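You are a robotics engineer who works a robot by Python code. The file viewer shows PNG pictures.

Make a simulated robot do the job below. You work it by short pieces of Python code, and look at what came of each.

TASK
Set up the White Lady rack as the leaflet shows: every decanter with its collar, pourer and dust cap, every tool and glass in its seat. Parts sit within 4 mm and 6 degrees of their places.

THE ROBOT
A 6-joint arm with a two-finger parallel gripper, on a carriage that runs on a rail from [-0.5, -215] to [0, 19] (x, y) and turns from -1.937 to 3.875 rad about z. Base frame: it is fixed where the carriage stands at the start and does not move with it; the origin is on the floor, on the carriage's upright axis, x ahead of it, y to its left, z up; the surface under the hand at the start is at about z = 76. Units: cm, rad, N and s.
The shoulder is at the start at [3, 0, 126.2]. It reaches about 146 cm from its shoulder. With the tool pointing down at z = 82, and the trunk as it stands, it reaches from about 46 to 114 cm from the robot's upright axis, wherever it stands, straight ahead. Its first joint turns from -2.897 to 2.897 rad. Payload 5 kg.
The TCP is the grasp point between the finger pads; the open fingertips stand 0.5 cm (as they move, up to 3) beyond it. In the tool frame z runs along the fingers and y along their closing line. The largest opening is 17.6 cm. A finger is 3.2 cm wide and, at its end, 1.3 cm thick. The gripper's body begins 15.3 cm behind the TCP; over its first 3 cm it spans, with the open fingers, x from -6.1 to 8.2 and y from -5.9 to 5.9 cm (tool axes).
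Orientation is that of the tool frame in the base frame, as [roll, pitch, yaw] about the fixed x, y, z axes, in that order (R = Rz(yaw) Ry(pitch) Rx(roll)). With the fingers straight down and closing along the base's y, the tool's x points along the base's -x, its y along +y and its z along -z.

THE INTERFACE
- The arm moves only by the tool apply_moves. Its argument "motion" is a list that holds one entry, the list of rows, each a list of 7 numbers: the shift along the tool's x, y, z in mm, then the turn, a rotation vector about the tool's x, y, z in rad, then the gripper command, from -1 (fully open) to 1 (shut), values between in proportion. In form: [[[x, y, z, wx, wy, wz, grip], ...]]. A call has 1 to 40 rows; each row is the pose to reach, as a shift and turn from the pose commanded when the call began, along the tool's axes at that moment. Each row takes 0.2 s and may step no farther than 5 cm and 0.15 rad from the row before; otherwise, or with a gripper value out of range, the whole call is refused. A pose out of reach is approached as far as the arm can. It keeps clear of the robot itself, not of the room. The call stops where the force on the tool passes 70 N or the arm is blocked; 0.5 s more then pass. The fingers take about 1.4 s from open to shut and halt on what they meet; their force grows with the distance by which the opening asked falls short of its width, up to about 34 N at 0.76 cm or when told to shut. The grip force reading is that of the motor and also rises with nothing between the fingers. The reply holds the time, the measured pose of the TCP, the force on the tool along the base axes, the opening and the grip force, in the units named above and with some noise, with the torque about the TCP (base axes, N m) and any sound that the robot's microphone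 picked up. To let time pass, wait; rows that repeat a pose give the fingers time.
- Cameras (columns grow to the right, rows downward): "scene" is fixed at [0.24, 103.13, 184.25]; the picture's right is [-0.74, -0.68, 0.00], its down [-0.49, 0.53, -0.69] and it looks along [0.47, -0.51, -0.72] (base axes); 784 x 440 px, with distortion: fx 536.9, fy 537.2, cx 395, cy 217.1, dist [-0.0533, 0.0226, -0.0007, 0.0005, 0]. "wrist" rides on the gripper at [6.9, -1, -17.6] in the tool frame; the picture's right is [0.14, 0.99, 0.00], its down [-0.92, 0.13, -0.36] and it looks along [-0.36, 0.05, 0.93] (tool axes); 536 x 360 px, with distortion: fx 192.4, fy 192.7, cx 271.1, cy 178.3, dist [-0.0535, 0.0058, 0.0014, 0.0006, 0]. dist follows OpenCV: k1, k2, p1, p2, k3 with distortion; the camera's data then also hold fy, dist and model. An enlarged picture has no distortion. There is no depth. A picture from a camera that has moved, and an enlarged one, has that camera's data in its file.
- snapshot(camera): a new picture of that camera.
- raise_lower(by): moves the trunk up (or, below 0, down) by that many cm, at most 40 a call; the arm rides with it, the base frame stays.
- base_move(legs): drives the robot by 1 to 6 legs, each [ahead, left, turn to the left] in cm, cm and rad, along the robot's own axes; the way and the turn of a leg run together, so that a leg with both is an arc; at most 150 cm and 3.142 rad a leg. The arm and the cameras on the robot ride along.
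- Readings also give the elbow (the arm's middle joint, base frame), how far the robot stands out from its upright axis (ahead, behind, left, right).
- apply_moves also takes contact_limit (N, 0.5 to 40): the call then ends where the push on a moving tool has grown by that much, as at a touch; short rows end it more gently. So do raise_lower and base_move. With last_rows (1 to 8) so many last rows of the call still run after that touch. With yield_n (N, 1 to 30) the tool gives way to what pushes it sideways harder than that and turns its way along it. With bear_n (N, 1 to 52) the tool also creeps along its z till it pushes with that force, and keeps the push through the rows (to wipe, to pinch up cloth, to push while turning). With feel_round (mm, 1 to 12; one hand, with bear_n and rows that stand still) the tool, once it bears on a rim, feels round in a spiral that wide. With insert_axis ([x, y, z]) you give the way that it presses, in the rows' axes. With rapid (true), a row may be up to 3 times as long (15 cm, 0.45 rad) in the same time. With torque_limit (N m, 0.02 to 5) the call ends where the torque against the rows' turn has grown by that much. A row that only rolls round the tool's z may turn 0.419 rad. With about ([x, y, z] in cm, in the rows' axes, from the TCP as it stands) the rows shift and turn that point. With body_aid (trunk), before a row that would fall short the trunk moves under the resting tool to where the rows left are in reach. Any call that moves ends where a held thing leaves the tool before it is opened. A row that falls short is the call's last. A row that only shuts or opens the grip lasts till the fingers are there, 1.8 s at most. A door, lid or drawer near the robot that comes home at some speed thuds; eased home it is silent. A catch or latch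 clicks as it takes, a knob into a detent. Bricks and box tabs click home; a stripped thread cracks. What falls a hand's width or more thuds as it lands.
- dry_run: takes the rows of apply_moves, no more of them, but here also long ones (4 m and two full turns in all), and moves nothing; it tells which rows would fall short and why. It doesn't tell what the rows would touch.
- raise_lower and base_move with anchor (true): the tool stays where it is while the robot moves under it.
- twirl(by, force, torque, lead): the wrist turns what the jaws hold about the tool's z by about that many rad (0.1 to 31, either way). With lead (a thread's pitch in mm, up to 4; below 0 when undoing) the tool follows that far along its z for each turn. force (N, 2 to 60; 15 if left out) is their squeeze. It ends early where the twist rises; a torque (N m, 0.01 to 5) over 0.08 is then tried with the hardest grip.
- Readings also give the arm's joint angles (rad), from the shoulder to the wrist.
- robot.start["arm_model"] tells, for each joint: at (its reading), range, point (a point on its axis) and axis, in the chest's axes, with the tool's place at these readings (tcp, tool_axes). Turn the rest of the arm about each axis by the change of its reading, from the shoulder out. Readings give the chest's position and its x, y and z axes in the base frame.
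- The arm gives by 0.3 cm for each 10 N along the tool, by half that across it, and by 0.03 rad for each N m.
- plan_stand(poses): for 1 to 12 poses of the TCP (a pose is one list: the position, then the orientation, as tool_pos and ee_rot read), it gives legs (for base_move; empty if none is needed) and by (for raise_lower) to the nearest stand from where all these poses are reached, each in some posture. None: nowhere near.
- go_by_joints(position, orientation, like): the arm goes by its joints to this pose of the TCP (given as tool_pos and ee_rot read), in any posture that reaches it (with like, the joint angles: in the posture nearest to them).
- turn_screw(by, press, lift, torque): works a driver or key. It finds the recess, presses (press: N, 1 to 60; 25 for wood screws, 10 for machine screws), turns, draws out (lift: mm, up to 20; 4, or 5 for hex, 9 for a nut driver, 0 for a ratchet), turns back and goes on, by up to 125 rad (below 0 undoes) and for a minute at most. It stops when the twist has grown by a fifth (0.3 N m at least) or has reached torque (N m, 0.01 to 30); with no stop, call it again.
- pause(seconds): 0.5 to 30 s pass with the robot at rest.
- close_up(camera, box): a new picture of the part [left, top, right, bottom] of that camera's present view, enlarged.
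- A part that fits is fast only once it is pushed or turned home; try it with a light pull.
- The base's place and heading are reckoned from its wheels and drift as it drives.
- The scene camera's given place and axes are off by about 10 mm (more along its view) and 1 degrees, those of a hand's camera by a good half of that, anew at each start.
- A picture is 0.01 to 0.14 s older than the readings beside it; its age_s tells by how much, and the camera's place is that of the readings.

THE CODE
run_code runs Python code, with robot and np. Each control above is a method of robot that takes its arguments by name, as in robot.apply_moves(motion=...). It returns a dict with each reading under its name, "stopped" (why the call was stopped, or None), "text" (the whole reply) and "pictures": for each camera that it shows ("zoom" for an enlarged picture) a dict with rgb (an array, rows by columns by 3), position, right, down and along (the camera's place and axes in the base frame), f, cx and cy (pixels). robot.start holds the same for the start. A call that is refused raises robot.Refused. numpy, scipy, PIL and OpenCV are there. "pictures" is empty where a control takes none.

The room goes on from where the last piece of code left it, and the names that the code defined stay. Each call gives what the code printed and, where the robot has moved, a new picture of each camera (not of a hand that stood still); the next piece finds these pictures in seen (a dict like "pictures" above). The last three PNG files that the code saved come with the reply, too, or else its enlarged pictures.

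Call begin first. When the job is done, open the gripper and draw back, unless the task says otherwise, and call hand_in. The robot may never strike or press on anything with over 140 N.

Request:
begin()

```text
The code runs in /workdir/runs/start0.
t: 0.0
tool_pos: [58.29, -35.11, 105.94]
ee_rot: [3.142, 0.0, -3.141]
wrist_force: [0.9, -0.2, 0.0]
wrist_torque: [0.02, -0.01, -0.04]
grip_width: 17.59
grip_force: 0.1
joint angles: [0.565, 0.572, 0.0, 2.07, 0.0, 0.499, -0.565]
elbow: [35.88, -20.91, 178.36]
trunk travel left (down, up): [-22.9, 12.1]
robot x, y, heading: [-0.56, 0.02, -0.002]
stands out: [65.4, 24.7, 42.0, 238.1]
chest position: [-0.08, 0.07, 126.28]
chest axes: [[1.0, 0.0, 0.0], [0.0, 1.0, 0.0], [0.0, 0.0, 1.0]]
at 0 s; pictures: scene, wrist
```

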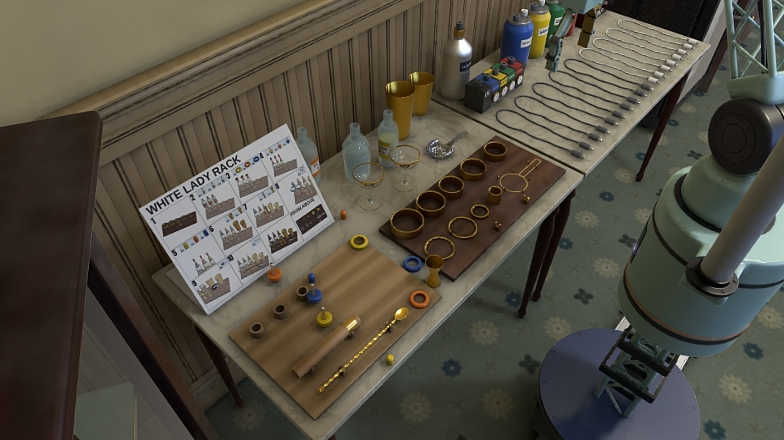

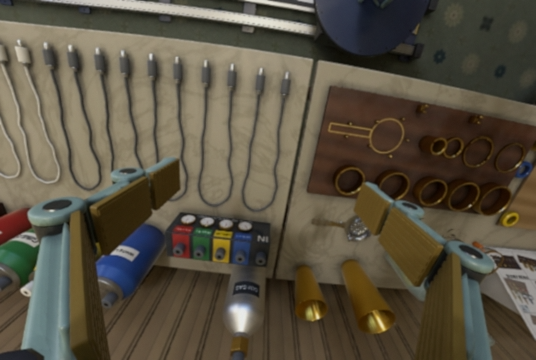

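```python
print(robot.start.keys())
print(robot.start['arm_model'])
for k,v in robot.start['pictures'].items():
    print(k,{a:b for a,b in v.items() if a!='rgb'})
r=robot.close_up(camera='scene',box=[130,115,345,320])
print(r['text'])
print({a:b for a,b in r['pictures']['zoom'].items() if a!='rgb'}, r['pictures']['zoom']['rgb'].shape)
r=robot.close_up(camera='scene',box=[220,220,460,420])
r=robot.close_up(camera='scene',box=[340,60,580,290])
```

```text
dict_keys(['stopped', 'text', 't', 'tool_pos', 'ee_rot', 'wrist_force', 'wrist_torque', 'grip_width', 'grip_force', 'joint angles', 'elbow', 'trunk travel left (down, up)', 'robot x, y, heading', 'stands out', 'chest position', 'chest axes', 'pictures', 'arm_model'])
{'at': [0.56601, 0.57264, 0.0, 2.06909, 0.0, 0.49969, -0.56601], 'range': [[-2.86234, 2.86234], [-1.46608, 2.05949], [0.0, 0.0], [0.03491, 2.56563], [-2.86234, 2.86234], [-2.00713, 2.00713], [-3.00197, 3.00197]], 'point': [[3.0, 0.0, -17.8], [3.0, 0.0, 0.0], [11.91, -5.66, 16.38], [35.9, -20.91, 52.16], [45.32, -26.89, 41.1], [58.26, -35.12, 13.03], [58.26, -35.12, 6.03]], 'axis': [[0.0, 0.0, -1.0], [0.5363, 0.844, 0.0], [0.0, 0.0, 0.0], [0.5363, 0.844, 0.0], [0.4045, -0.257, -0.8777], [0.5363, 0.844, 0.0], [0.0, 0.0, -1.0]], 'slides': [False, False, False, False, False, False, False], 'tcp': [58.26, -35.12, -20.27], 'tool_axes': [[-1.0, -0.0001, 0.0], [-0.0001, 1.0, 0.0], [0.0, 0.0, -1.0]]}
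scene {'position': array([  0.24, 103.13, 184.25]), 'right': array([-0.7374, -0.6755,  0.    ]), 'down': array([-0.4869,  0.5315, -0.6932]), 'along': array([ 0.4682, -0.5111, -0.7208]), 'f': 536.9, 'cx': 395.0, 'cy': 217.1, 'fy': 537.2, 'dist': array([-0.0533,  0.0226, -0.0007,  0.0005,  0.    ]), 'model': 'radial', 'age_s': 0.096}
wrist {'position': array([ 51.52, -36.13, 123.74]), 'right': array([-1.382e-01,  9.904e-01, -1.000e-04]), 'down': array([0.9231, 0.1289, 0.3623]), 'along': array([ 0.3589,  0.05  , -0.932 ]), 'f': 192.4, 'cx': 271.1, 'cy': 178.3, 'fy': 192.7, 'dist': array([-0.0535,  0.0058,  0.0014,  0.0006,  0.    ]), 'model': 'radial', 'age_s': 0.092}
2.13 times; it has an f, cx and cy of its own
{'position': array([  0.24, 103.13, 184.25]), 'right': array([-0.7374, -0.6755,  0.    ]), 'down': array([-0.4869,  0.5315, -0.6932]), 'along': array([ 0.4682, -0.5111, -0.7208]), 'f': 1145.6, 'cx': 732.3, 'cy': 220.3, 'age_s': 0.096} (443, 784, 3)
at 0 s; pictures: 002_zoom.png, 003_zoom.png, 004_zoom.png
```

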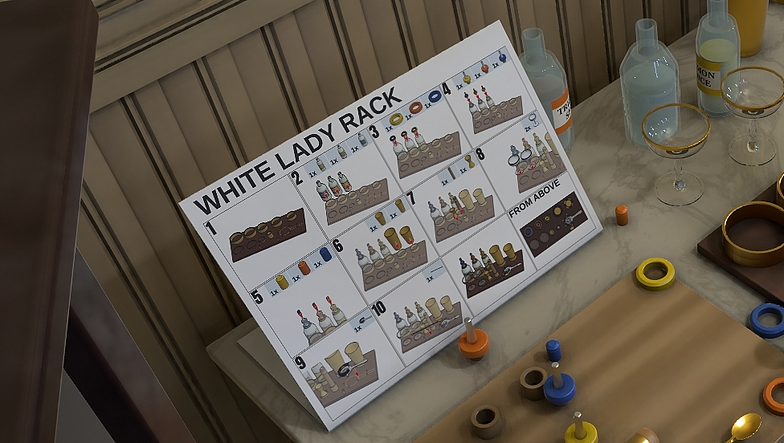

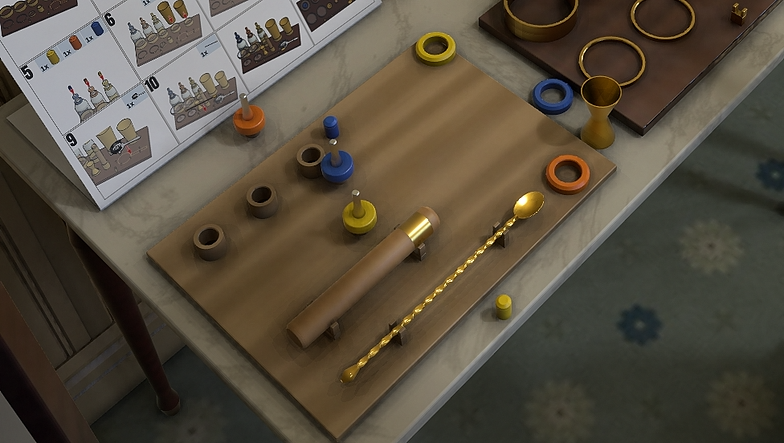

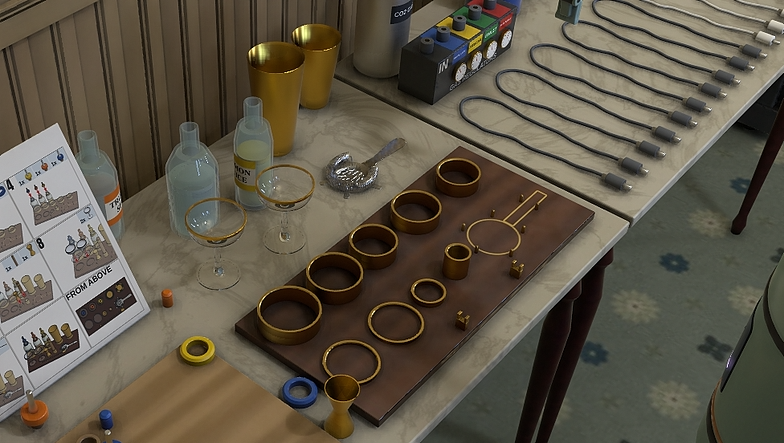

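```python
r=robot.close_up(camera='scene',box=[185,135,315,208])
r=robot.close_up(camera='scene',box=[210,175,340,248])
r=robot.close_up(camera='scene',box=[160,230,290,303])
```

```text
at 0 s; pictures: 005_zoom.png, 006_zoom.png, 007_zoom.png
```

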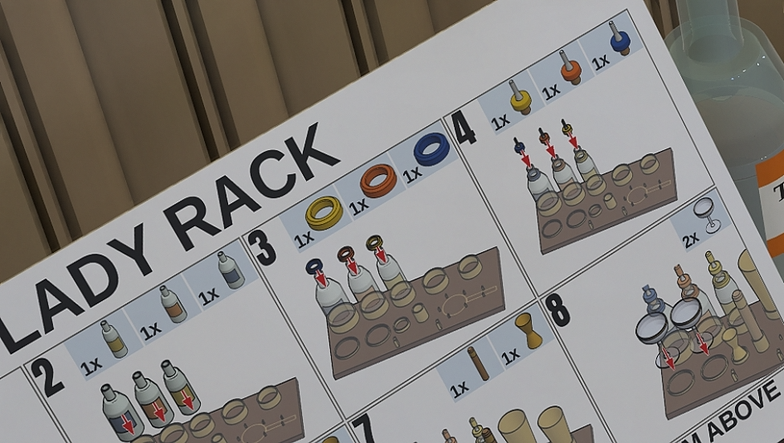

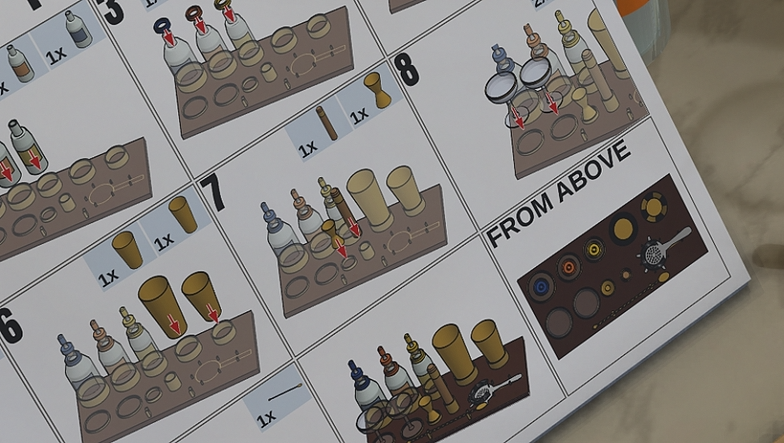

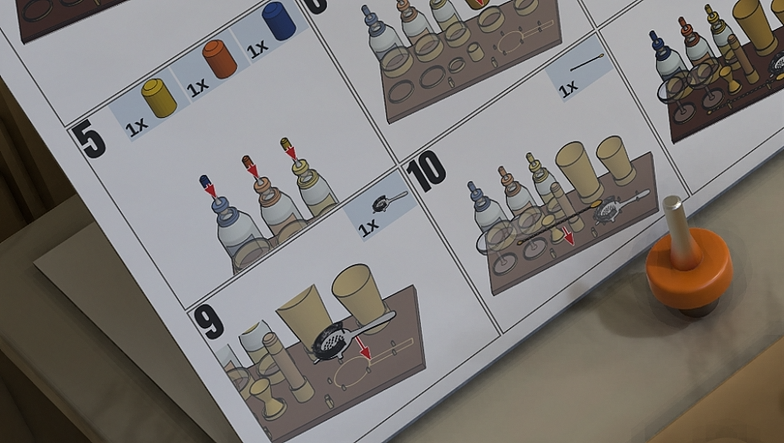

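```python
import cv2
from PIL import Image
from scipy.spatial.transform import Rotation as Rot
np.set_printoptions(precision=3,suppress=True,linewidth=160)
def Kof(p): return np.array([[p['f'],0,p['cx']],[0,p.get('fy',p['f']),p['cy']],[0,0,1.]])
def Rof(p): return np.array([p['right'],p['down'],p['along']],float)
def ray(p,uv):
    uv=np.array(uv,float).reshape(-1,1,2)
    d=p.get('dist',None)
    n=cv2.undistortPointsIter(uv,Kof(p),np.zeros(5) if d is None else np.array(d,float),None,None,(3,50,1e-9)).reshape(-1,2)
    v=np.c_[n,np.ones(len(n))]@Rof(p)
    return v/np.linalg.norm(v,axis=1)[:,None]
def onz(p,uv,z):
    v=ray(p,uv); o=np.array(p['position'],float)
    out=o+v*((z-o[2])/v[:,2])[:,None]
    return out[0] if np.ndim(uv)==1 else out
def proj(p,X):
    X=np.array(X,float); one=X.ndim==1
    Xc=(X.reshape(-1,3)-p['position'])@Rof(p).T
    d=p.get('dist',None)
    uv,_=cv2.projectPoints(Xc,np.zeros(3),np.zeros(3),Kof(p),np.zeros(5) if d is None else np.array(d,float))
    uv=uv.reshape(-1,2)
    return uv[0] if one else uv
def save(img,name): Image.fromarray(np.ascontiguousarray(img)).save(name)
S0=robot.start['pictures']['scene']
# leaflet homography in normalised coordinates
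def norm(p,uv):
    v=ray(p,uv)@Rof(p).T
    return v[:,:2]/v[:,2:]
cn=norm(S0,[[139,208],[287.5,124],[334.5,223],[209,315]])
W,H=2000,1400
Hm=cv2.getPerspectiveTransform(np.float32([[0,0],[W,0],[W,H],[0,H]]),np.float32(cn))
acc=np.zeros((H,W,3));wt=np.zeros((H,W))
for y0 in (120,180,245):
    for x0 in (130,215):
        z=robot.close_up(camera='scene',box=[x0,y0,x0+130,y0+73])['pictures']['zoom']
        M=Kof(z)@Hm
        im=cv2.warpPerspective(z['rgb'].astype(np.float32),M,(W,H),flags=cv2.WARP_INVERSE_MAP|cv2.INTER_CUBIC)
        mk=np.zeros(z['rgb'].shape[:2],np.float32);mk[3:-3,3:-3]=1
        m=cv2.warpPerspective(mk,M,(W,H),flags=cv2.WARP_INVERSE_MAP|cv2.INTER_NEAREST)
        acc+=im*m[...,None];wt+=m
leaf=np.clip(acc/np.maximum(wt,1e-6)[...,None]*1.5,0,255).astype(np.uint8)
save(leaf,'leaf.png')
save(cv2.resize(leaf[950:,950:],None,fx=1.6,fy=1.6,interpolation=cv2.INTER_CUBIC),'leaf2.png')
save(cv2.resize(leaf[950:,:1000],None,fx=1.6,fy=1.6,interpolation=cv2.INTER_CUBIC),'leaf3.png')
```

```text
at 0 s; pictures: leaf.png, leaf2.png, leaf3.png
```

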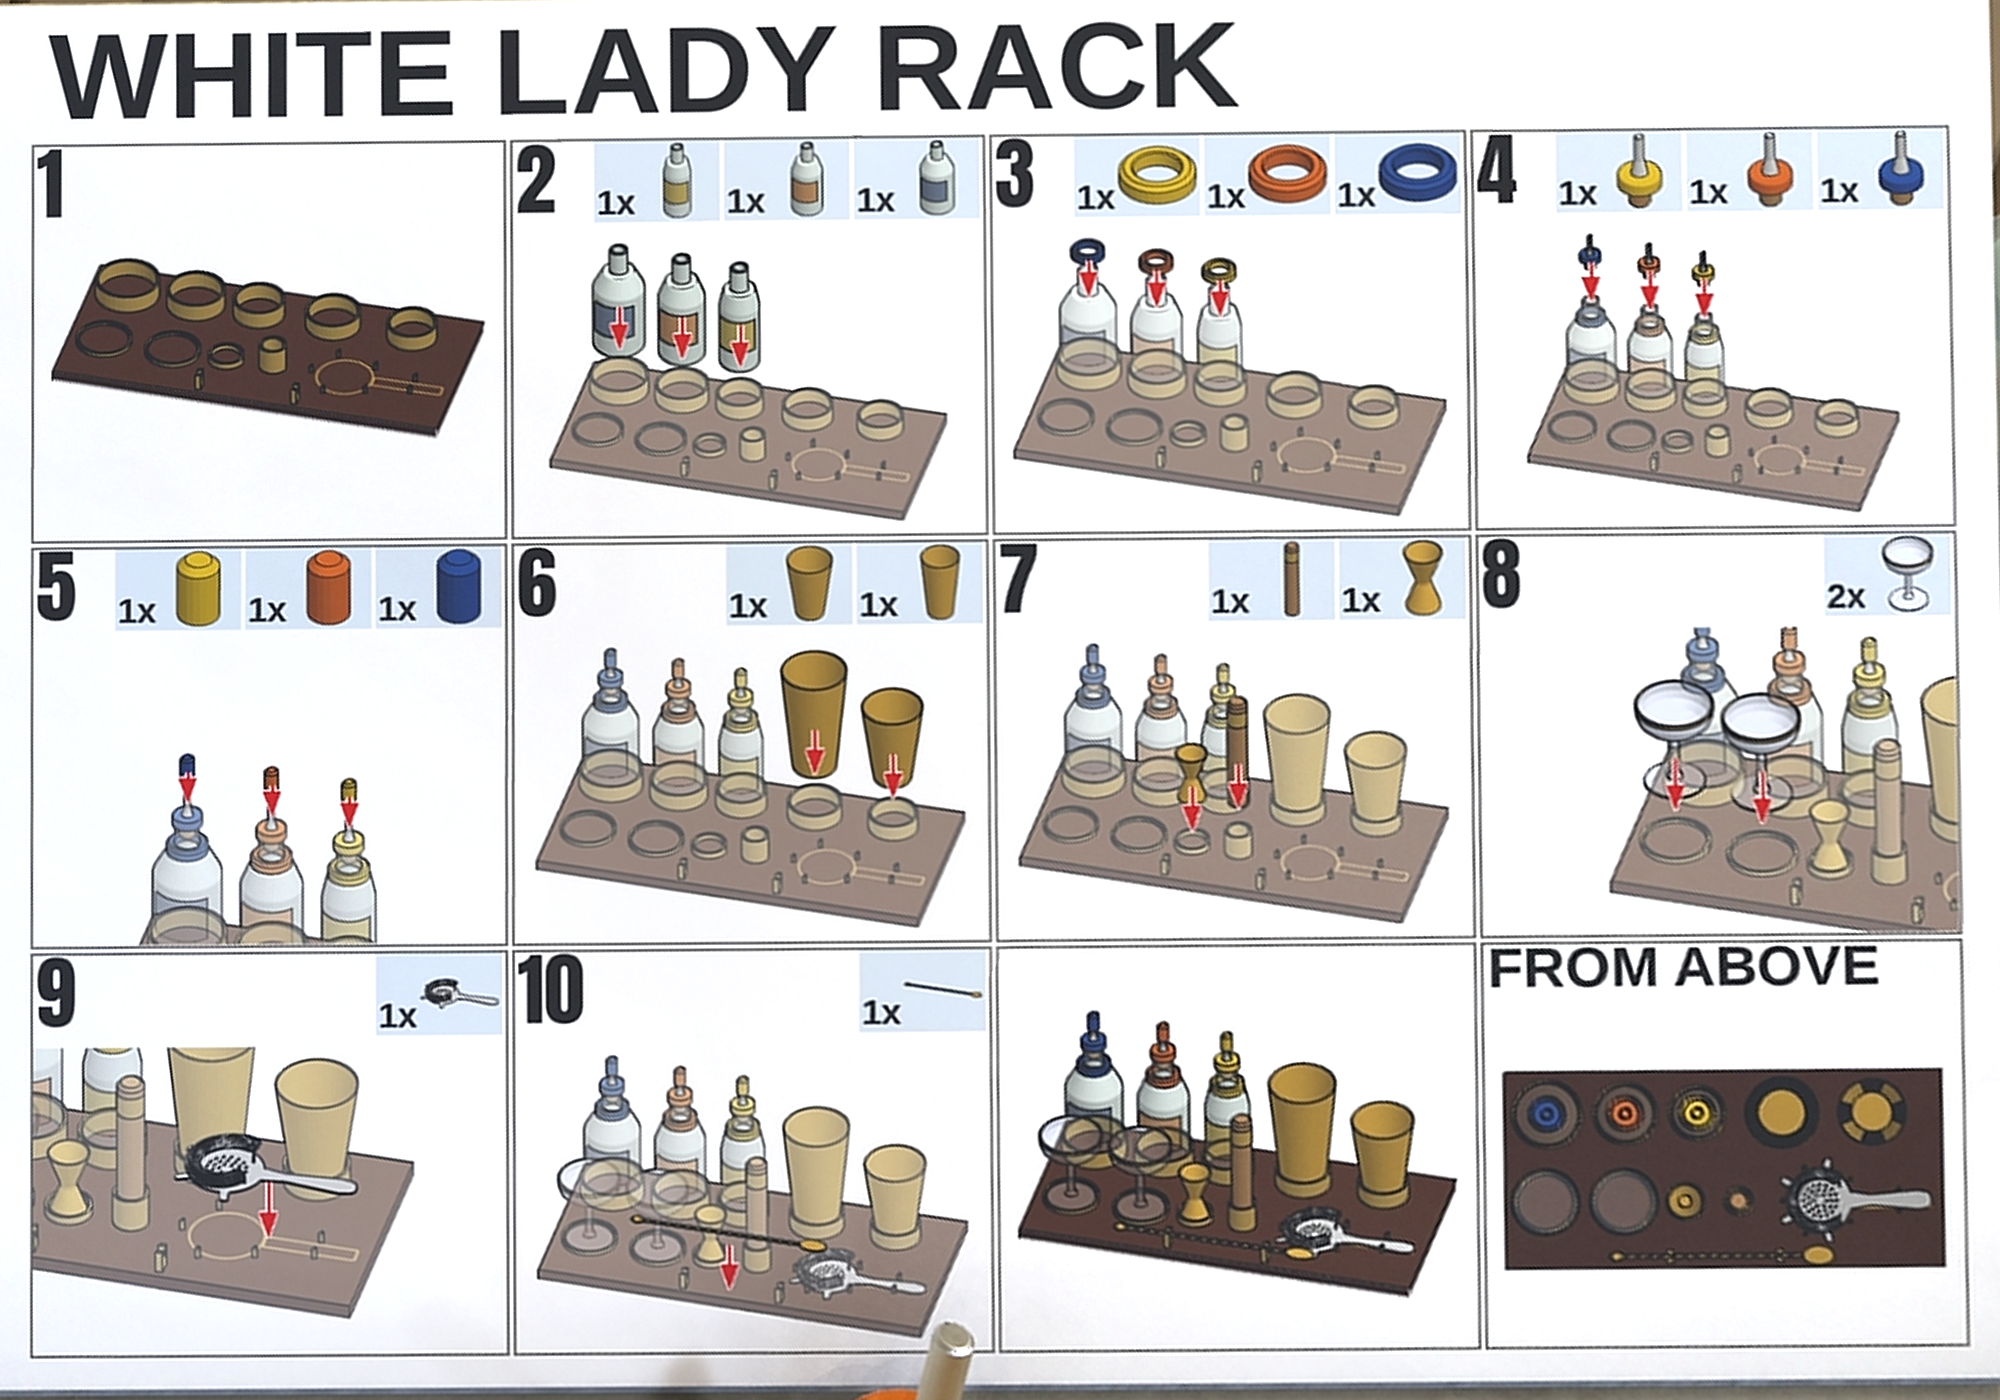

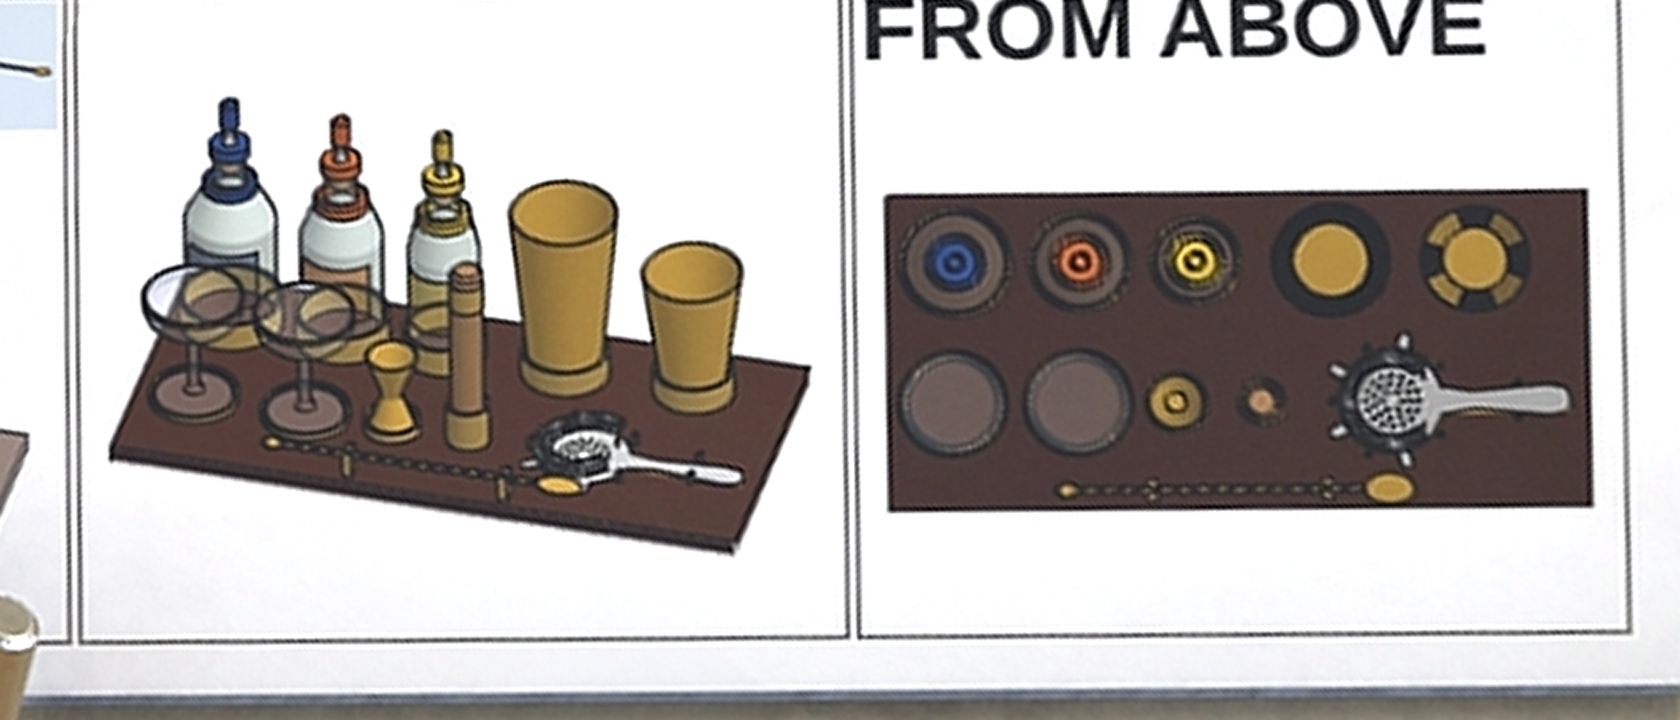

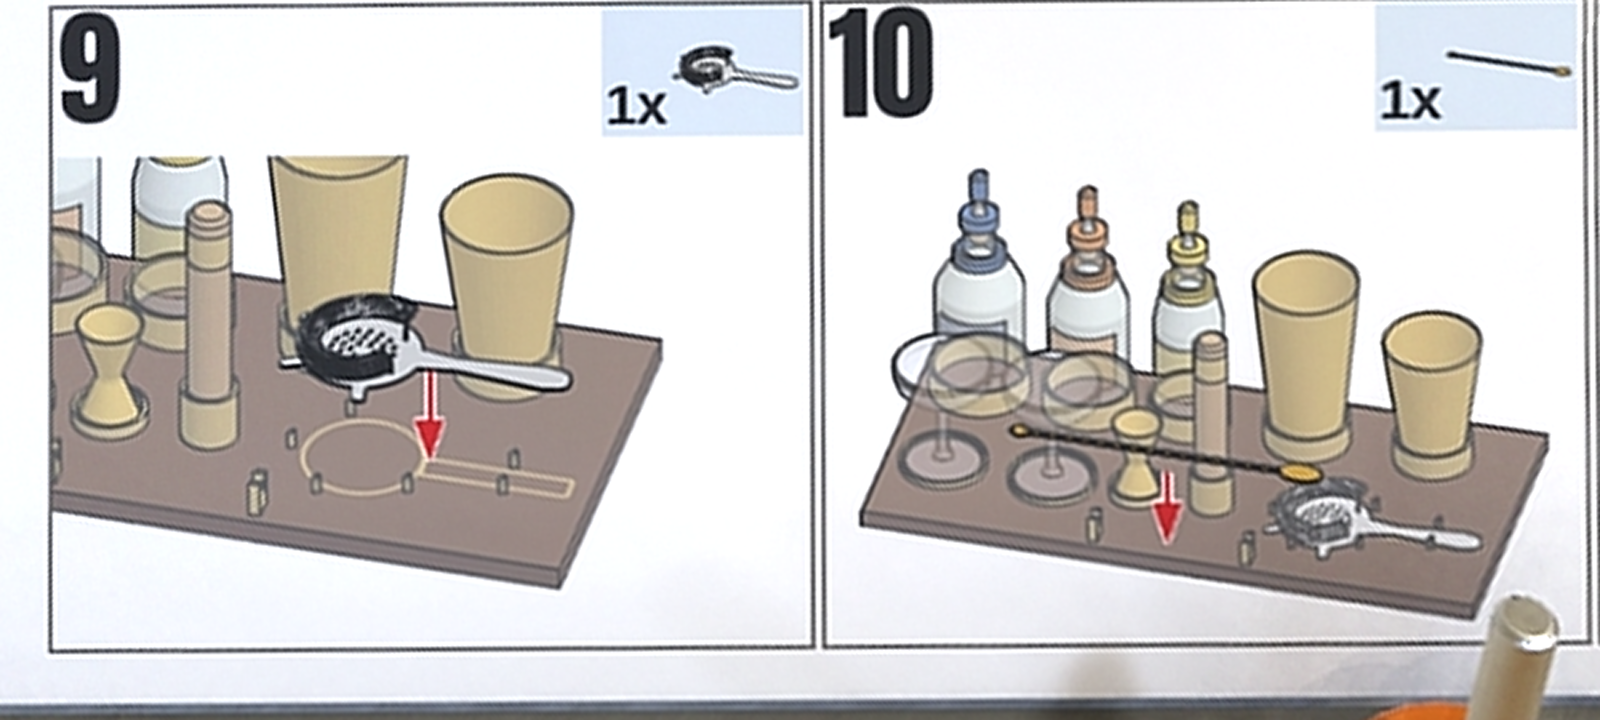

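```python
pts={'rack c1':(378,232),'rack c2':(497,137),'rack c3':(565,171),'rack c4':(453,281),'gin':(357,172),'lemon':(388,162),'tinL':(400,135),'tinS':(420,111),'strainer':(440,151),'coupe1':(369,201),'coupe2':(404,184),'capO':(344,217),'colY':(359,243),'colB':(412,266),'colO':(420,301),'jigger':(433,283),'capY':(391,361),'pourO':(275,279),'pourB':(314,301),'pourY':(325,324),'capB':(312,281),'mud1':(297,375),'mud2':(357,322),'spoon1':(320,392),'spoon2':(402,315),'leafBL':(209,315),'leafBR':(334,223),'tab1':(322,443),'tab2':(583,177),'tab3':(151,277),'tab4':(432,100)}
for k,v in pts.items(): print(k,onz(S0,v,76.5))
r=robot.close_up(camera='scene',box=[285,105,415,215])
r=robot.close_up(camera='scene',box=[375,65,505,175])
r=robot.close_up(camera='scene',box=[430,150,560,245])
```

```text
rack c1 [69.844 33.975 76.5  ]
rack c2 [ 70.165 -22.427  76.5  ]
rack c3 [ 45.149 -22.677  76.5  ]
rack c4 [44.557 33.274 76.5  ]
gin [91.524 20.533 76.5  ]
lemon [87.774 10.78  76.5  ]
tinL [94.153 -1.803 76.5  ]
tinS [ 98.111 -16.452  76.5  ]
strainer [79.31  -4.243 76.5  ]
coupe1 [80.051 27.044 76.5  ]
coupe2 [77.442 14.911 76.5  ]
capO [80.734 36.299 76.5  ]
colY [70.838 40.252 76.5  ]
colB [55.286 36.594 76.5  ]
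colO [46.711 43.431 76.5  ]
jigger [47.855 37.129 76.5  ]
capY [40.945 60.016 76.5  ]
pourO [77.9   63.037 76.5  ]
pourB [65.652 60.828 76.5  ]
pourY [58.859 63.432 76.5  ]
capB [70.567 57.127 76.5  ]
mud1 [53.723 76.414 76.5  ]
mud2 [53.729 57.959 76.5  ]
spoon1 [47.094 75.661 76.5  ]
spoon2 [47.243 49.364 76.5  ]
leafBL [81.07  80.606 76.5  ]
leafBR [81.108 39.755 76.5  ]
tab1 [38.716 82.729 76.5  ]
tab2 [ 39.709 -23.969  76.5  ]
tab3 [101.677  84.192  76.5  ]
tab4 [ 99.339 -24.395  76.5  ]
at 0 s; pictures: 014_zoom.png, 015_zoom.png, 016_zoom.png
```

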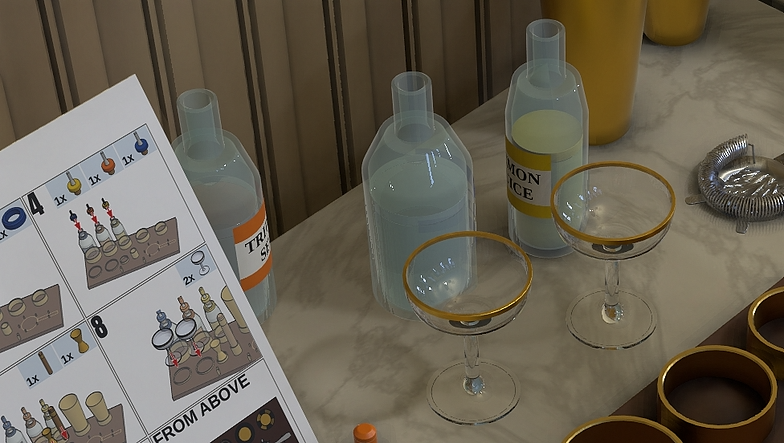

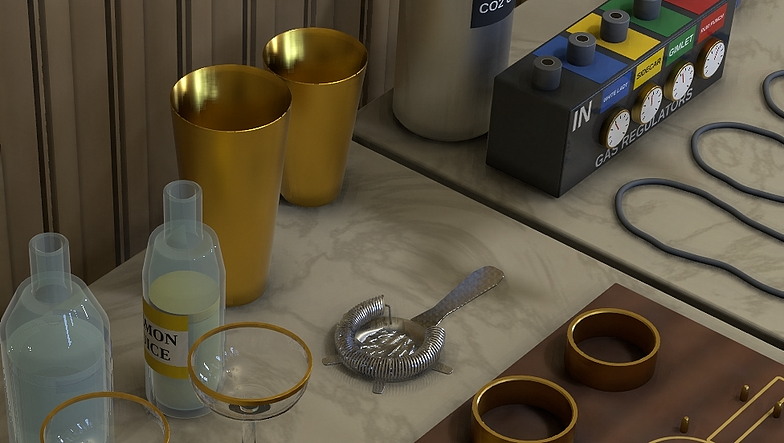

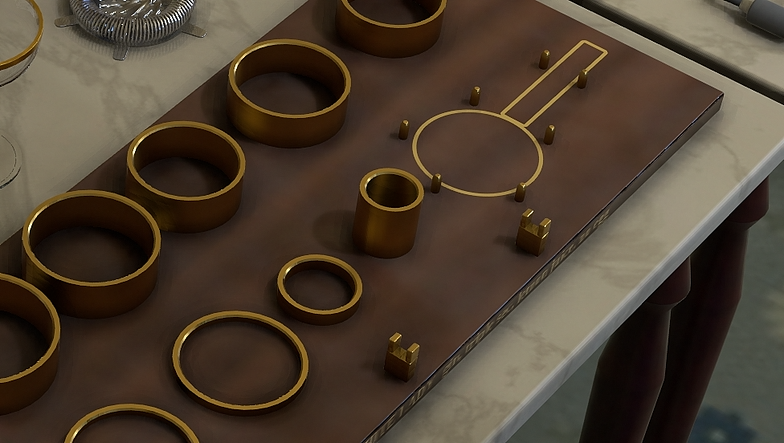

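```python
import time
def RfromE(e): return Rot.from_euler('xyz',e).as_matrix()
def EfromR(R): return Rot.from_matrix(R).as_euler('xyz')
RD=np.diag([-1.,1,-1])
def Rz(a): return Rot.from_rotvec([0,0,a]).as_matrix()
def Rdown(yaw_deg=0): return Rz(np.radians(yaw_deg))@RD
ST={'p':np.array([58.26,-35.12,106.0]),'R':RD.copy(),'g':-1.0,'last':robot.start}
def brief(r):
    return 't=%.1f p=%s e=%s F=%s T=%s w=%.2f gf=%.1f stop=%s'%(r['t'],np.array(r['tool_pos']),np.array(r['ee_rot']),np.array(r['wrist_force']),np.array(r['wrist_torque']),r['grip_width'],r['grip_force'],r['stopped'])
P=[];E=[]
for i in range(6):
    r=robot.pause(seconds=0.5); print(brief(r))
print(r['text'])
r=robot.snapshot(camera='wrist'); print(r.keys()); print(r['text'])
r=robot.close_up(camera='wrist',box=[300,60,536,220]); print(r.keys()); print(r['text'],{a:b for a,b in r['pictures']['zoom'].items() if a!='rgb'},r['pictures']['zoom']['rgb'].shape)
```

```text
t=0.5 p=[ 58.29 -35.11 105.93] e=[ 3.142  0.    -3.141] F=[-0.2  1.  -0.1] T=[-0.02 -0.02  0.01] w=17.59 gf=0.0 stop=None
t=1.0 p=[ 58.29 -35.11 105.93] e=[ 3.142  0.    -3.141] F=[ 0.3  0.7 -1. ] T=[-0.01  0.    0.03] w=17.59 gf=0.0 stop=None
t=1.5 p=[ 58.29 -35.11 105.93] e=[ 3.142  0.    -3.141] F=[-0.7  0.3  0.1] T=[ 0.    0.05 -0.01] w=17.59 gf=0.1 stop=None
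t=2.0 p=[ 58.29 -35.11 105.93] e=[ 3.142  0.    -3.141] F=[ 0.4  0.2 -0.8] T=[-0.01 -0.02  0.02] w=17.59 gf=0.1 stop=None
t=2.5 p=[ 58.29 -35.11 105.93] e=[ 3.142  0.    -3.141] F=[-0.3  0.3 -0.1] T=[0.01 0.02 0.02] w=17.59 gf=0.1 stop=None
t=3.1 p=[ 58.29 -35.11 105.93] e=[ 3.142  0.    -3.141] F=[-0.1 -0.9  1.3] T=[ 0.    0.03 -0.03] w=17.59 gf=0.2 stop=None
t: 3.1
tool_pos: [58.29, -35.11, 105.93]
ee_rot: [3.142, 0.0, -3.141]
wrist_force: [-0.1, -0.9, 1.3]
mean force: [0.08, 0.11, 0.14]
wrist_torque: [0.0, 0.03, -0.03]
grip_width: 17.59
grip_force: 0.2
joint angles: [0.565, 0.572, 0.0, 2.07, 0.0, 0.499, -0.565]
elbow: [35.88, -20.91, 178.36]
trunk travel left (down, up): [-22.9, 12.1]
robot x, y, heading: [-0.56, 0.02, -0.002]
stands out: [65.4, 24.7, 42.0, 238.1]
chest position: [-0.08, 0.07, 126.28]
chest axes: [[1.0, 0.0, 0.0], [0.0, 1.0, 0.0], [0.0, 0.0, 1.0]]
dict_keys(['stopped', 'text', 'taken', 'pictures'])
taken
dict_keys(['stopped', 'text', '2.01 times; it has an f, cx and cy of its own', 'pictures'])
2.01 times; it has an f, cx and cy of its own {'position': array([ 51.52, -36.13, 123.74]), 'right': array([-0.138,  0.99 , -0.   ]), 'down': array([0.923, 0.129, 0.362]), 'along': array([ 0.359,  0.05 , -0.932]), 'f': 386.2, 'cx': -58.0, 'cy': 266.6, 'age_s': 0.095} (357, 536, 3)
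at 3 s; pictures: scene, wrist, 024_zoom.png
```

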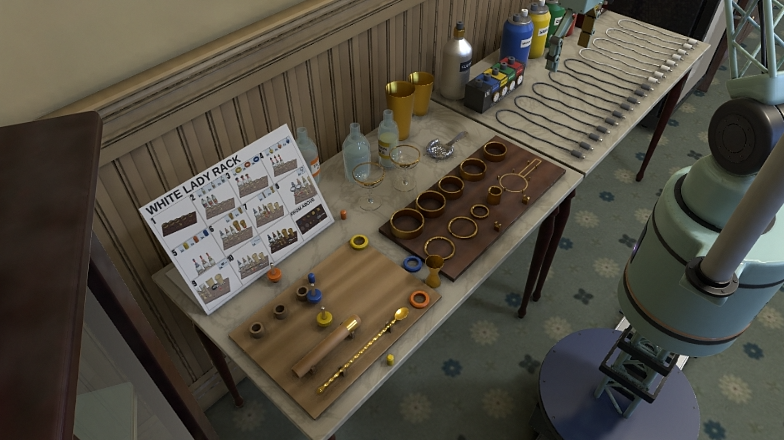

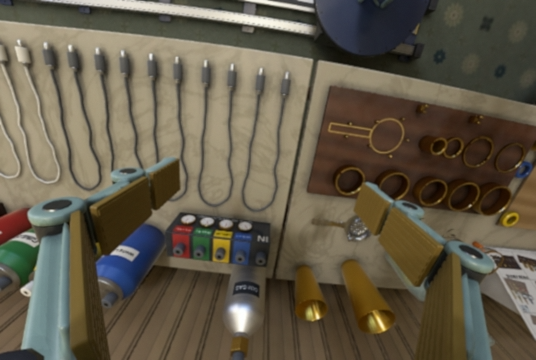

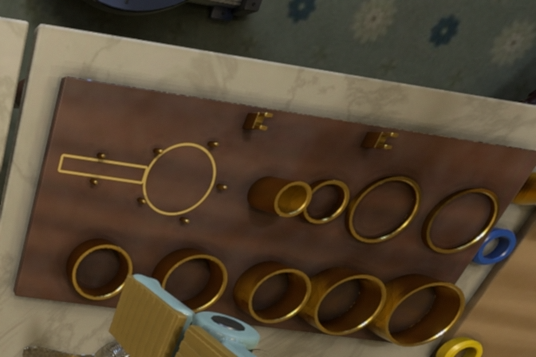

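```python
def upd(r):
    ST['last']=r; ST['p']=np.array(r['tool_pos'],float); ST['R']=RfromE(r['ee_rot']); return r
upd(robot.pause(seconds=0.5))
def gcmd(w): return float(np.clip(1-2*w/17.6,-1,1))
def mkrows(p,R,g,step,rstep,ease=True,hold=0):
    p0,R0=ST['p'],ST['R']
    d=R0.T@(np.array(p,float)-p0); w=Rot.from_matrix(R0.T@R).as_rotvec()
    k=1.5 if ease else 1.0
    n=int(max(1,np.ceil(k*max(np.linalg.norm(d)/step,np.linalg.norm(w)/rstep))))
    s=np.arange(1,n+1)/n
    if ease: s=3*s**2-2*s**3
    rows=[list(d*10*a)+list(w*a)+[g] for a in s]
    rows+= [rows[-1]]*hold
    return [[float(x) for x in r] for r in rows]
def goto(p=None,R=None,g=None,step=4.0,rstep=0.14,ease=True,hold=0,quiet=False,**kw):
    if p is None: p=ST['p'].copy()
    if R is None: R=ST['R'].copy()
    if np.isscalar(R): R=Rdown(R)
    if g is None: g=ST['g']
    p=np.array(p,float)
    rows=mkrows(p,R,g,step,rstep,ease,hold)
    if len(rows)>40:
        pm=(ST['p']+p)/2; Rm=ST['R']@Rot.from_rotvec(Rot.from_matrix(ST['R'].T@R).as_rotvec()/2).as_matrix()
        r=goto(pm,Rm,g,step,rstep,ease,0,True,**kw)
        if r['stopped']:
            print('STOP mid',brief(r)); return r
        return goto(p,R,g,step,rstep,ease,hold,quiet,**kw)
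    ST['g']=g
    r=upd(robot.apply_moves(motion=[rows],**kw))
    if not quiet or r['stopped']: print(brief(r))
    ex=[l for l in r['text'].split('\n') if not any(l.startswith(k) for k in ('t:','tool_pos','ee_rot','wrist_','grip_','joint','elbow','trunk travel','robot x','stands','chest','mean force'))]
    if ex: print('   >>',ex)
    return r
def dry(p,R,n=8):
    if np.isscalar(R): R=Rdown(R)
    p0,R0=ST['p'],ST['R']
    d=R0.T@(np.array(p,float)-p0); w=Rot.from_matrix(R0.T@R).as_rotvec()
    rows=[[float(x) for x in list(d*10*a)+list(w*a)+[ST['g']]] for a in np.arange(1,n+1)/n]
    return robot.dry_run(motion=[rows])['text']
for p in [(58,5,112),(75,5,112),(90,20,112),(60,40,112),(60,65,112),(95,-12,100),(46,8,82)]:
    print(p,dry(p,0))
r=goto((60,5,110),0)
```

```text
(58, 5, 112) every row is in reach
(75, 5, 112) every row is in reach
(90, 20, 112) every row is in reach
(60, 40, 112) every row is in reach
(60, 65, 112) every row is in reach
(95, -12, 100) every row is in reach
(46, 8, 82) every row is in reach
t=7.2 p=[ 59.72   4.95 110.  ] e=[-3.139 -0.001  3.141] F=[-0.2 -1.1 -0.2] T=[ 0.01 -0.02  0.03] w=17.59 gf=0.0 stop=None
at 7 s; pictures: scene, wrist
```

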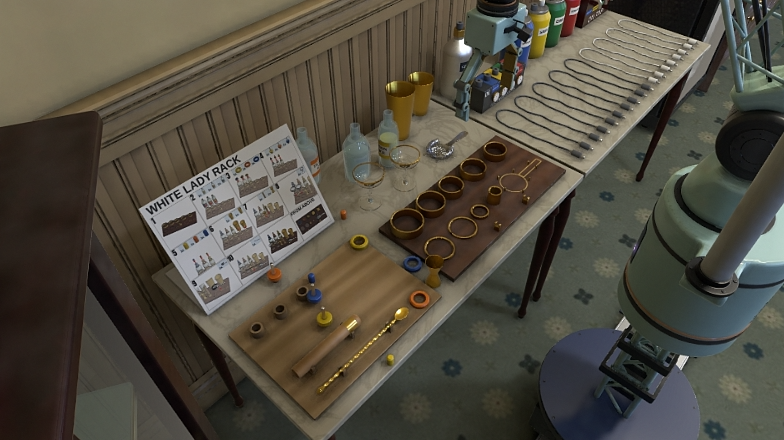

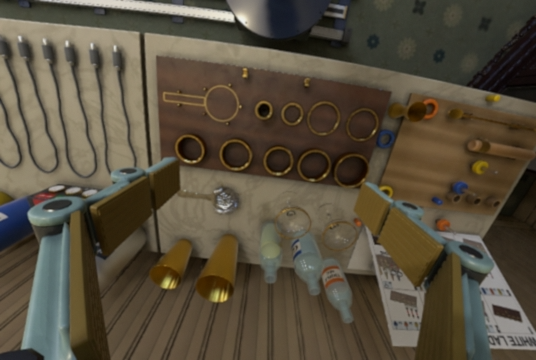

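```python
for i in range(2):
    r=upd(robot.pause(seconds=0.7)); print(brief(r), r['chest position'], r['robot x, y, heading'],r['trunk travel left (down, up)'])
r=goto((60,5,110),0,hold=2); print(r['chest position'])
r=upd(robot.pause(seconds=0.7)); print(brief(r))
r=goto((60,5,100),0,hold=2); print(r['chest position'])
r=upd(robot.pause(seconds=0.7)); print(brief(r))
r=goto((60,5,100),0,hold=2); print(r['chest position'])
print(r['pictures'].keys(), {a:b for a,b in r['pictures']['wrist'].items() if a!='rgb'})
```

```text
t=7.9 p=[ 59.74   4.99 109.98] e=[3.14  0.001 3.142] F=[-0.6 -1.1 -0.5] T=[0.   0.01 0.  ] w=17.59 gf=0.2 stop=None [-0.08, 0.07, 126.28] [-0.56, 0.02, -0.002] [-22.9, 12.1]
t=8.6 p=[ 59.74   4.99 109.99] e=[3.14  0.001 3.142] F=[ 0.2 -1.3  0. ] T=[ 0.01 -0.01  0.01] w=17.59 gf=0.0 stop=None [-0.08, 0.07, 126.28] [-0.56, 0.02, -0.002] [-22.9, 12.1]
t=9.2 p=[ 60.09   4.97 110.09] e=[3.14  0.001 3.142] F=[-0.2  0.4 -0.7] T=[0.01 0.   0.01] w=17.59 gf=0.1 stop=None
[-0.07, 0.07, 126.28]
t=9.9 p=[ 60.09   4.97 110.1 ] e=[3.14  0.001 3.142] F=[ 0.7  0.4 -0.2] T=[-0.05  0.01  0.  ] w=17.59 gf=0.1 stop=None
t=11.3 p=[60.21  5.   99.81] e=[3.14  0.001 3.142] F=[ 0.4 -0.2  0.5] T=[-0.01 -0.04  0.  ] w=17.59 gf=0.1 stop=None
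[-0.09, 0.07, 126.28]
t=12.0 p=[60.22  5.   99.79] e=[3.14  0.001 3.142] F=[0.7 0.4 0.6] T=[0.03 0.02 0.  ] w=17.59 gf=0.1 stop=None
t=12.8 p=[ 60.04   4.99 100.13] e=[-3.136 -0.004 -3.141] F=[0.6 0.8 0. ] T=[-0.04  0.01  0.01] w=17.59 gf=0.1 stop=None
[-0.07, 0.09, 126.27]
Traceback (most recent call last):
  File "code7", line 9, in <module>
    print(r['pictures'].keys(), {a:b for a,b in r['pictures']['wrist'].items() if a!='rgb'})
                                                ~~~~~~~~~~~~~^^^^^^^^^
KeyError: 'wrist'
at 13 s; pictures: scene, wrist
```

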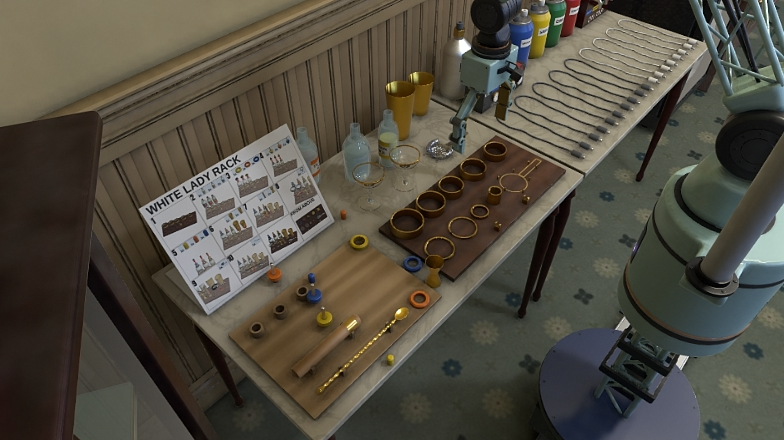

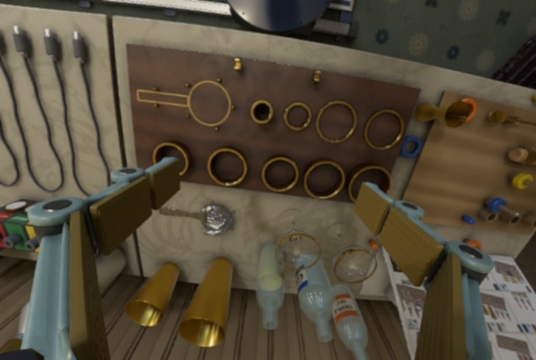

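```python
def zoom(cam,box): return robot.close_up(camera=cam,box=[float(b) for b in box])['pictures']['zoom']
def mosaic(cam='wrist',box=(0,0,536,360),k=3):
    Wc,Hc=(536,360) if cam=='wrist' else (784,440)
    tw,th=Wc/k,Hc/k
    nx=int(np.ceil((box[2]-box[0])/tw-1e-6)); ny=int(np.ceil((box[3]-box[1])/th-1e-6))
    if nx>1: nx=int(np.ceil((box[2]-box[0]-tw)/(tw*0.9)))+1
    if ny>1: ny=int(np.ceil((box[3]-box[1]-th)/(th*0.9)))+1
    xs=np.linspace(box[0],box[2]-tw,nx) if nx>1 else [(box[0]+box[2]-tw)/2]
    ys=np.linspace(box[1],box[3]-th,ny) if ny>1 else [(box[1]+box[3]-th)/2]
    T=[zoom(cam,[x,y,x+tw,y+th]) for y in ys for x in xs]
    f=max(t['f'] for t in T)
    ex=np.array([[(-t['cx'])/t['f'],(-t['cy'])/t['f'],(t['rgb'].shape[1]-1-t['cx'])/t['f'],(t['rgb'].shape[0]-1-t['cy'])/t['f']] for t in T])
    x0,y0=ex[:,:2].min(0); x1,y1=ex[:,2:].max(0)
    out={a:b for a,b in T[0].items() if a!='rgb'}; out.update(f=f,cx=-x0*f,cy=-y0*f,cam=cam)
    W,H=int((x1-x0)*f),int((y1-y0)*f)
    acc=np.zeros((H,W,3),np.float32);wt=np.zeros((H,W),np.float32)
    for t in T:
        M=Kof(t)@np.linalg.inv(Kof(out))
        h,w=t['rgb'].shape[:2]
        mk=np.minimum(np.minimum(np.arange(h),np.arange(h)[::-1])[:,None],np.minimum(np.arange(w),np.arange(w)[::-1])[None,:]).astype(np.float32)**2
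        m=cv2.warpPerspective(mk,M,(W,H),flags=cv2.WARP_INVERSE_MAP|cv2.INTER_LINEAR)
        acc+=cv2.warpPerspective(t['rgb'].astype(np.float32),M,(W,H),flags=cv2.WARP_INVERSE_MAP|cv2.INTER_CUBIC,borderMode=cv2.BORDER_REPLICATE)*m[...,None]; wt+=m
    out['rgb']=np.clip(acc/np.maximum(wt,1e-6)[...,None],0,255).astype(np.uint8)
    out['tp']=ST['p'].copy(); out['tR']=ST['R'].copy()
    return out
def settle(t=0.5): return upd(robot.pause(seconds=t))
settle()
t0=time.time(); m=mosaic('wrist',(70,20,466,300),3); print(time.time()-t0,m['rgb'].shape,m['f'])
V=[m]; save(m['rgb'],'m0.png')
```

```text
7.294536828994751 (892, 1285, 3) 562.2
at 13 s; pictures: scene, wrist, m0.png
```

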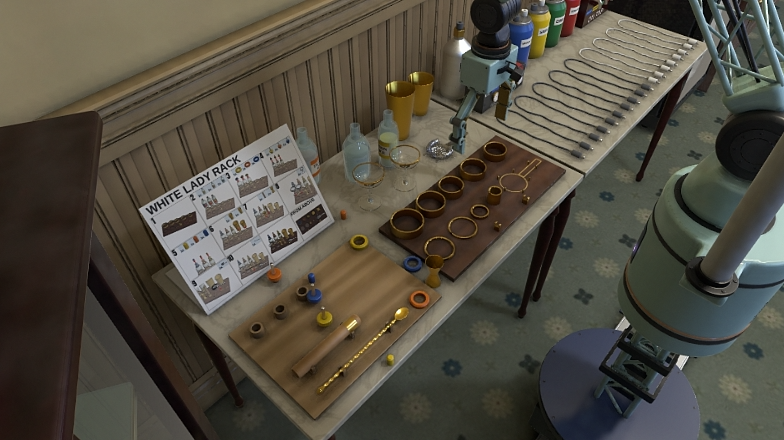

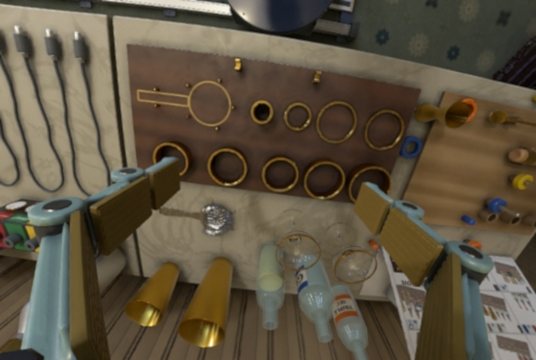

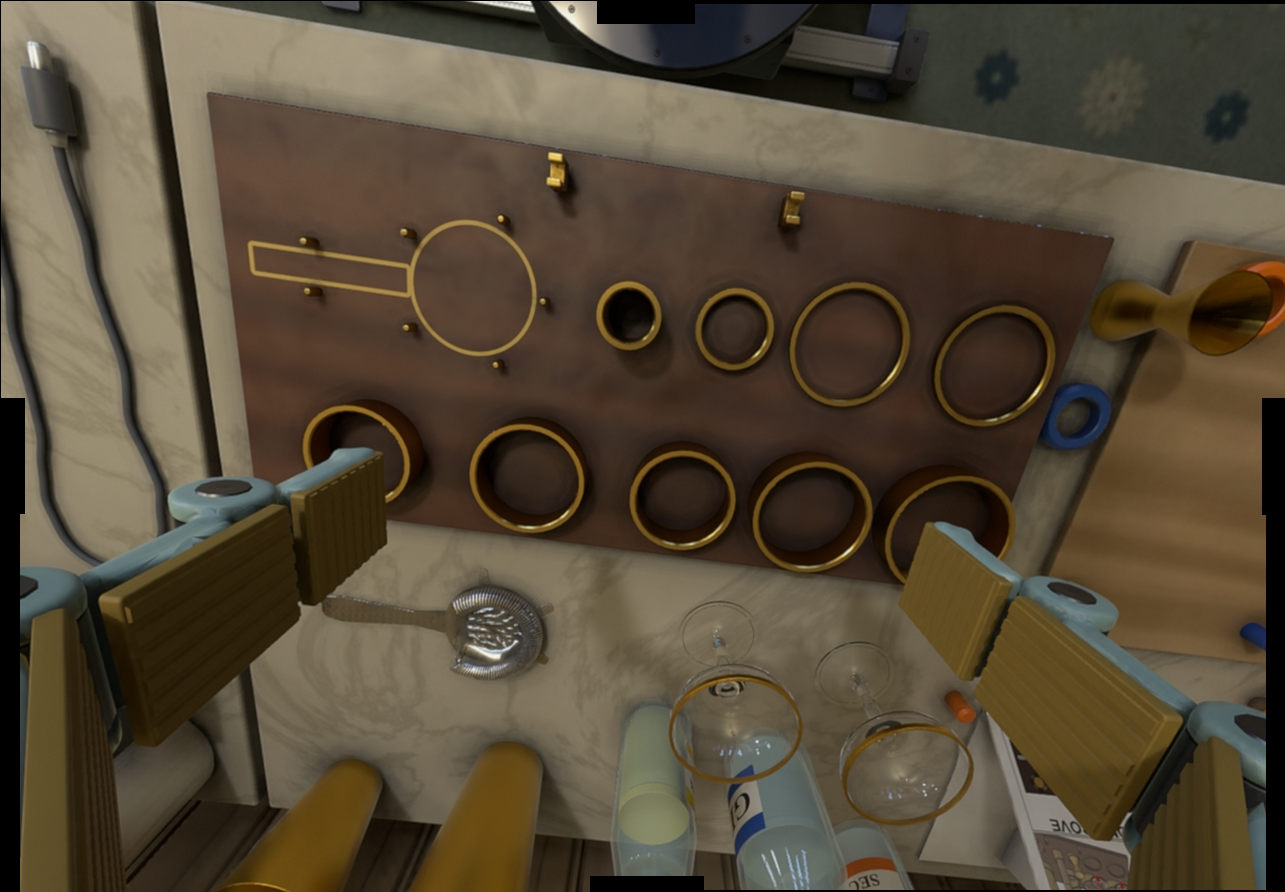

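```python
def view(p,R,box=(70,20,466,300),k=3):
    goto(p,R,quiet=True); r=settle(); print(brief(r))
    m=mosaic('wrist',box,k); m['q']=r['joint angles']; V.append(m); return m
def Rtilt(yaw,pitch=0,roll=0):
    return Rdown(yaw)@Rot.from_rotvec([0,np.radians(pitch),0]).as_matrix()@Rot.from_rotvec([np.radians(roll),0,0]).as_matrix()
view((58,-8,88),0)
view((58,18,90),0)
view((57,14,97),90)
view((57,0,98),155)
view((57,0,97),60)
view((57,0,97),-80)
view((57,14,100),-150)
view((57,14,100),-45)
def sheet(ms,name,w=640):
    ims=[cv2.resize(m['rgb'],(w,int(w*0.69)),interpolation=cv2.INTER_AREA) for m in ms]
    while len(ims)%3: ims.append(np.zeros_like(ims[0]))
    save(np.vstack([np.hstack(ims[i:i+3]) for i in range(0,len(ims),3)]),name)
sheet(V,'sheet.png')
```

```text
t=15.5 p=[58.01 -7.78 88.09] e=[ 3.141  0.004 -3.14 ] F=[0.3 0.3 0.4] T=[0.   0.01 0.  ] w=17.59 gf=0.0 stop=None
t=18.3 p=[57.91 17.76 89.99] e=[ 3.141 -0.003  3.141] F=[-0.3  0.5  0.4] T=[-0.06 -0.01  0.  ] w=17.59 gf=0.0 stop=None
t=22.6 p=[57.11 14.16 96.99] e=[ 3.142 -0.001 -1.574] F=[ 0.3 -0.3  0.1] T=[-0.01  0.01  0.01] w=17.59 gf=0.0 stop=None
t=26.2 p=[56.94 -0.13 97.89] e=[ 3.139  0.    -0.437] F=[0.4 0.1 0.5] T=[-0.01 -0.02 -0.01] w=17.59 gf=0.0 stop=None
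t=30.5 p=[57.14  0.08 97.17] e=[-3.136  0.004 -2.091] F=[-0.6  0.9 -0.3] T=[ 0.02 -0.02  0.02] w=17.59 gf=0.0 stop=None
t=36.7 p=[56.77 -0.11 96.88] e=[-3.14  -0.005  1.746] F=[-0.2  0.4  0.1] T=[0.03 0.   0.01] w=17.59 gf=0.0 stop=None
t=40.6 p=[ 57.23  14.1  100.01] e=[-3.137  0.004  0.519] F=[-0.3 -0.6 -0.2] T=[ 0.    0.   -0.01] w=17.59 gf=0.0 stop=None
t=45.2 p=[56.97 14.09 99.94] e=[-3.141  0.002  2.353] F=[-1.   0.2 -0.1] T=[ 0.01 -0.03 -0.02] w=17.59 gf=0.1 stop=None
at 45 s; pictures: scene, wrist, sheet.png
```

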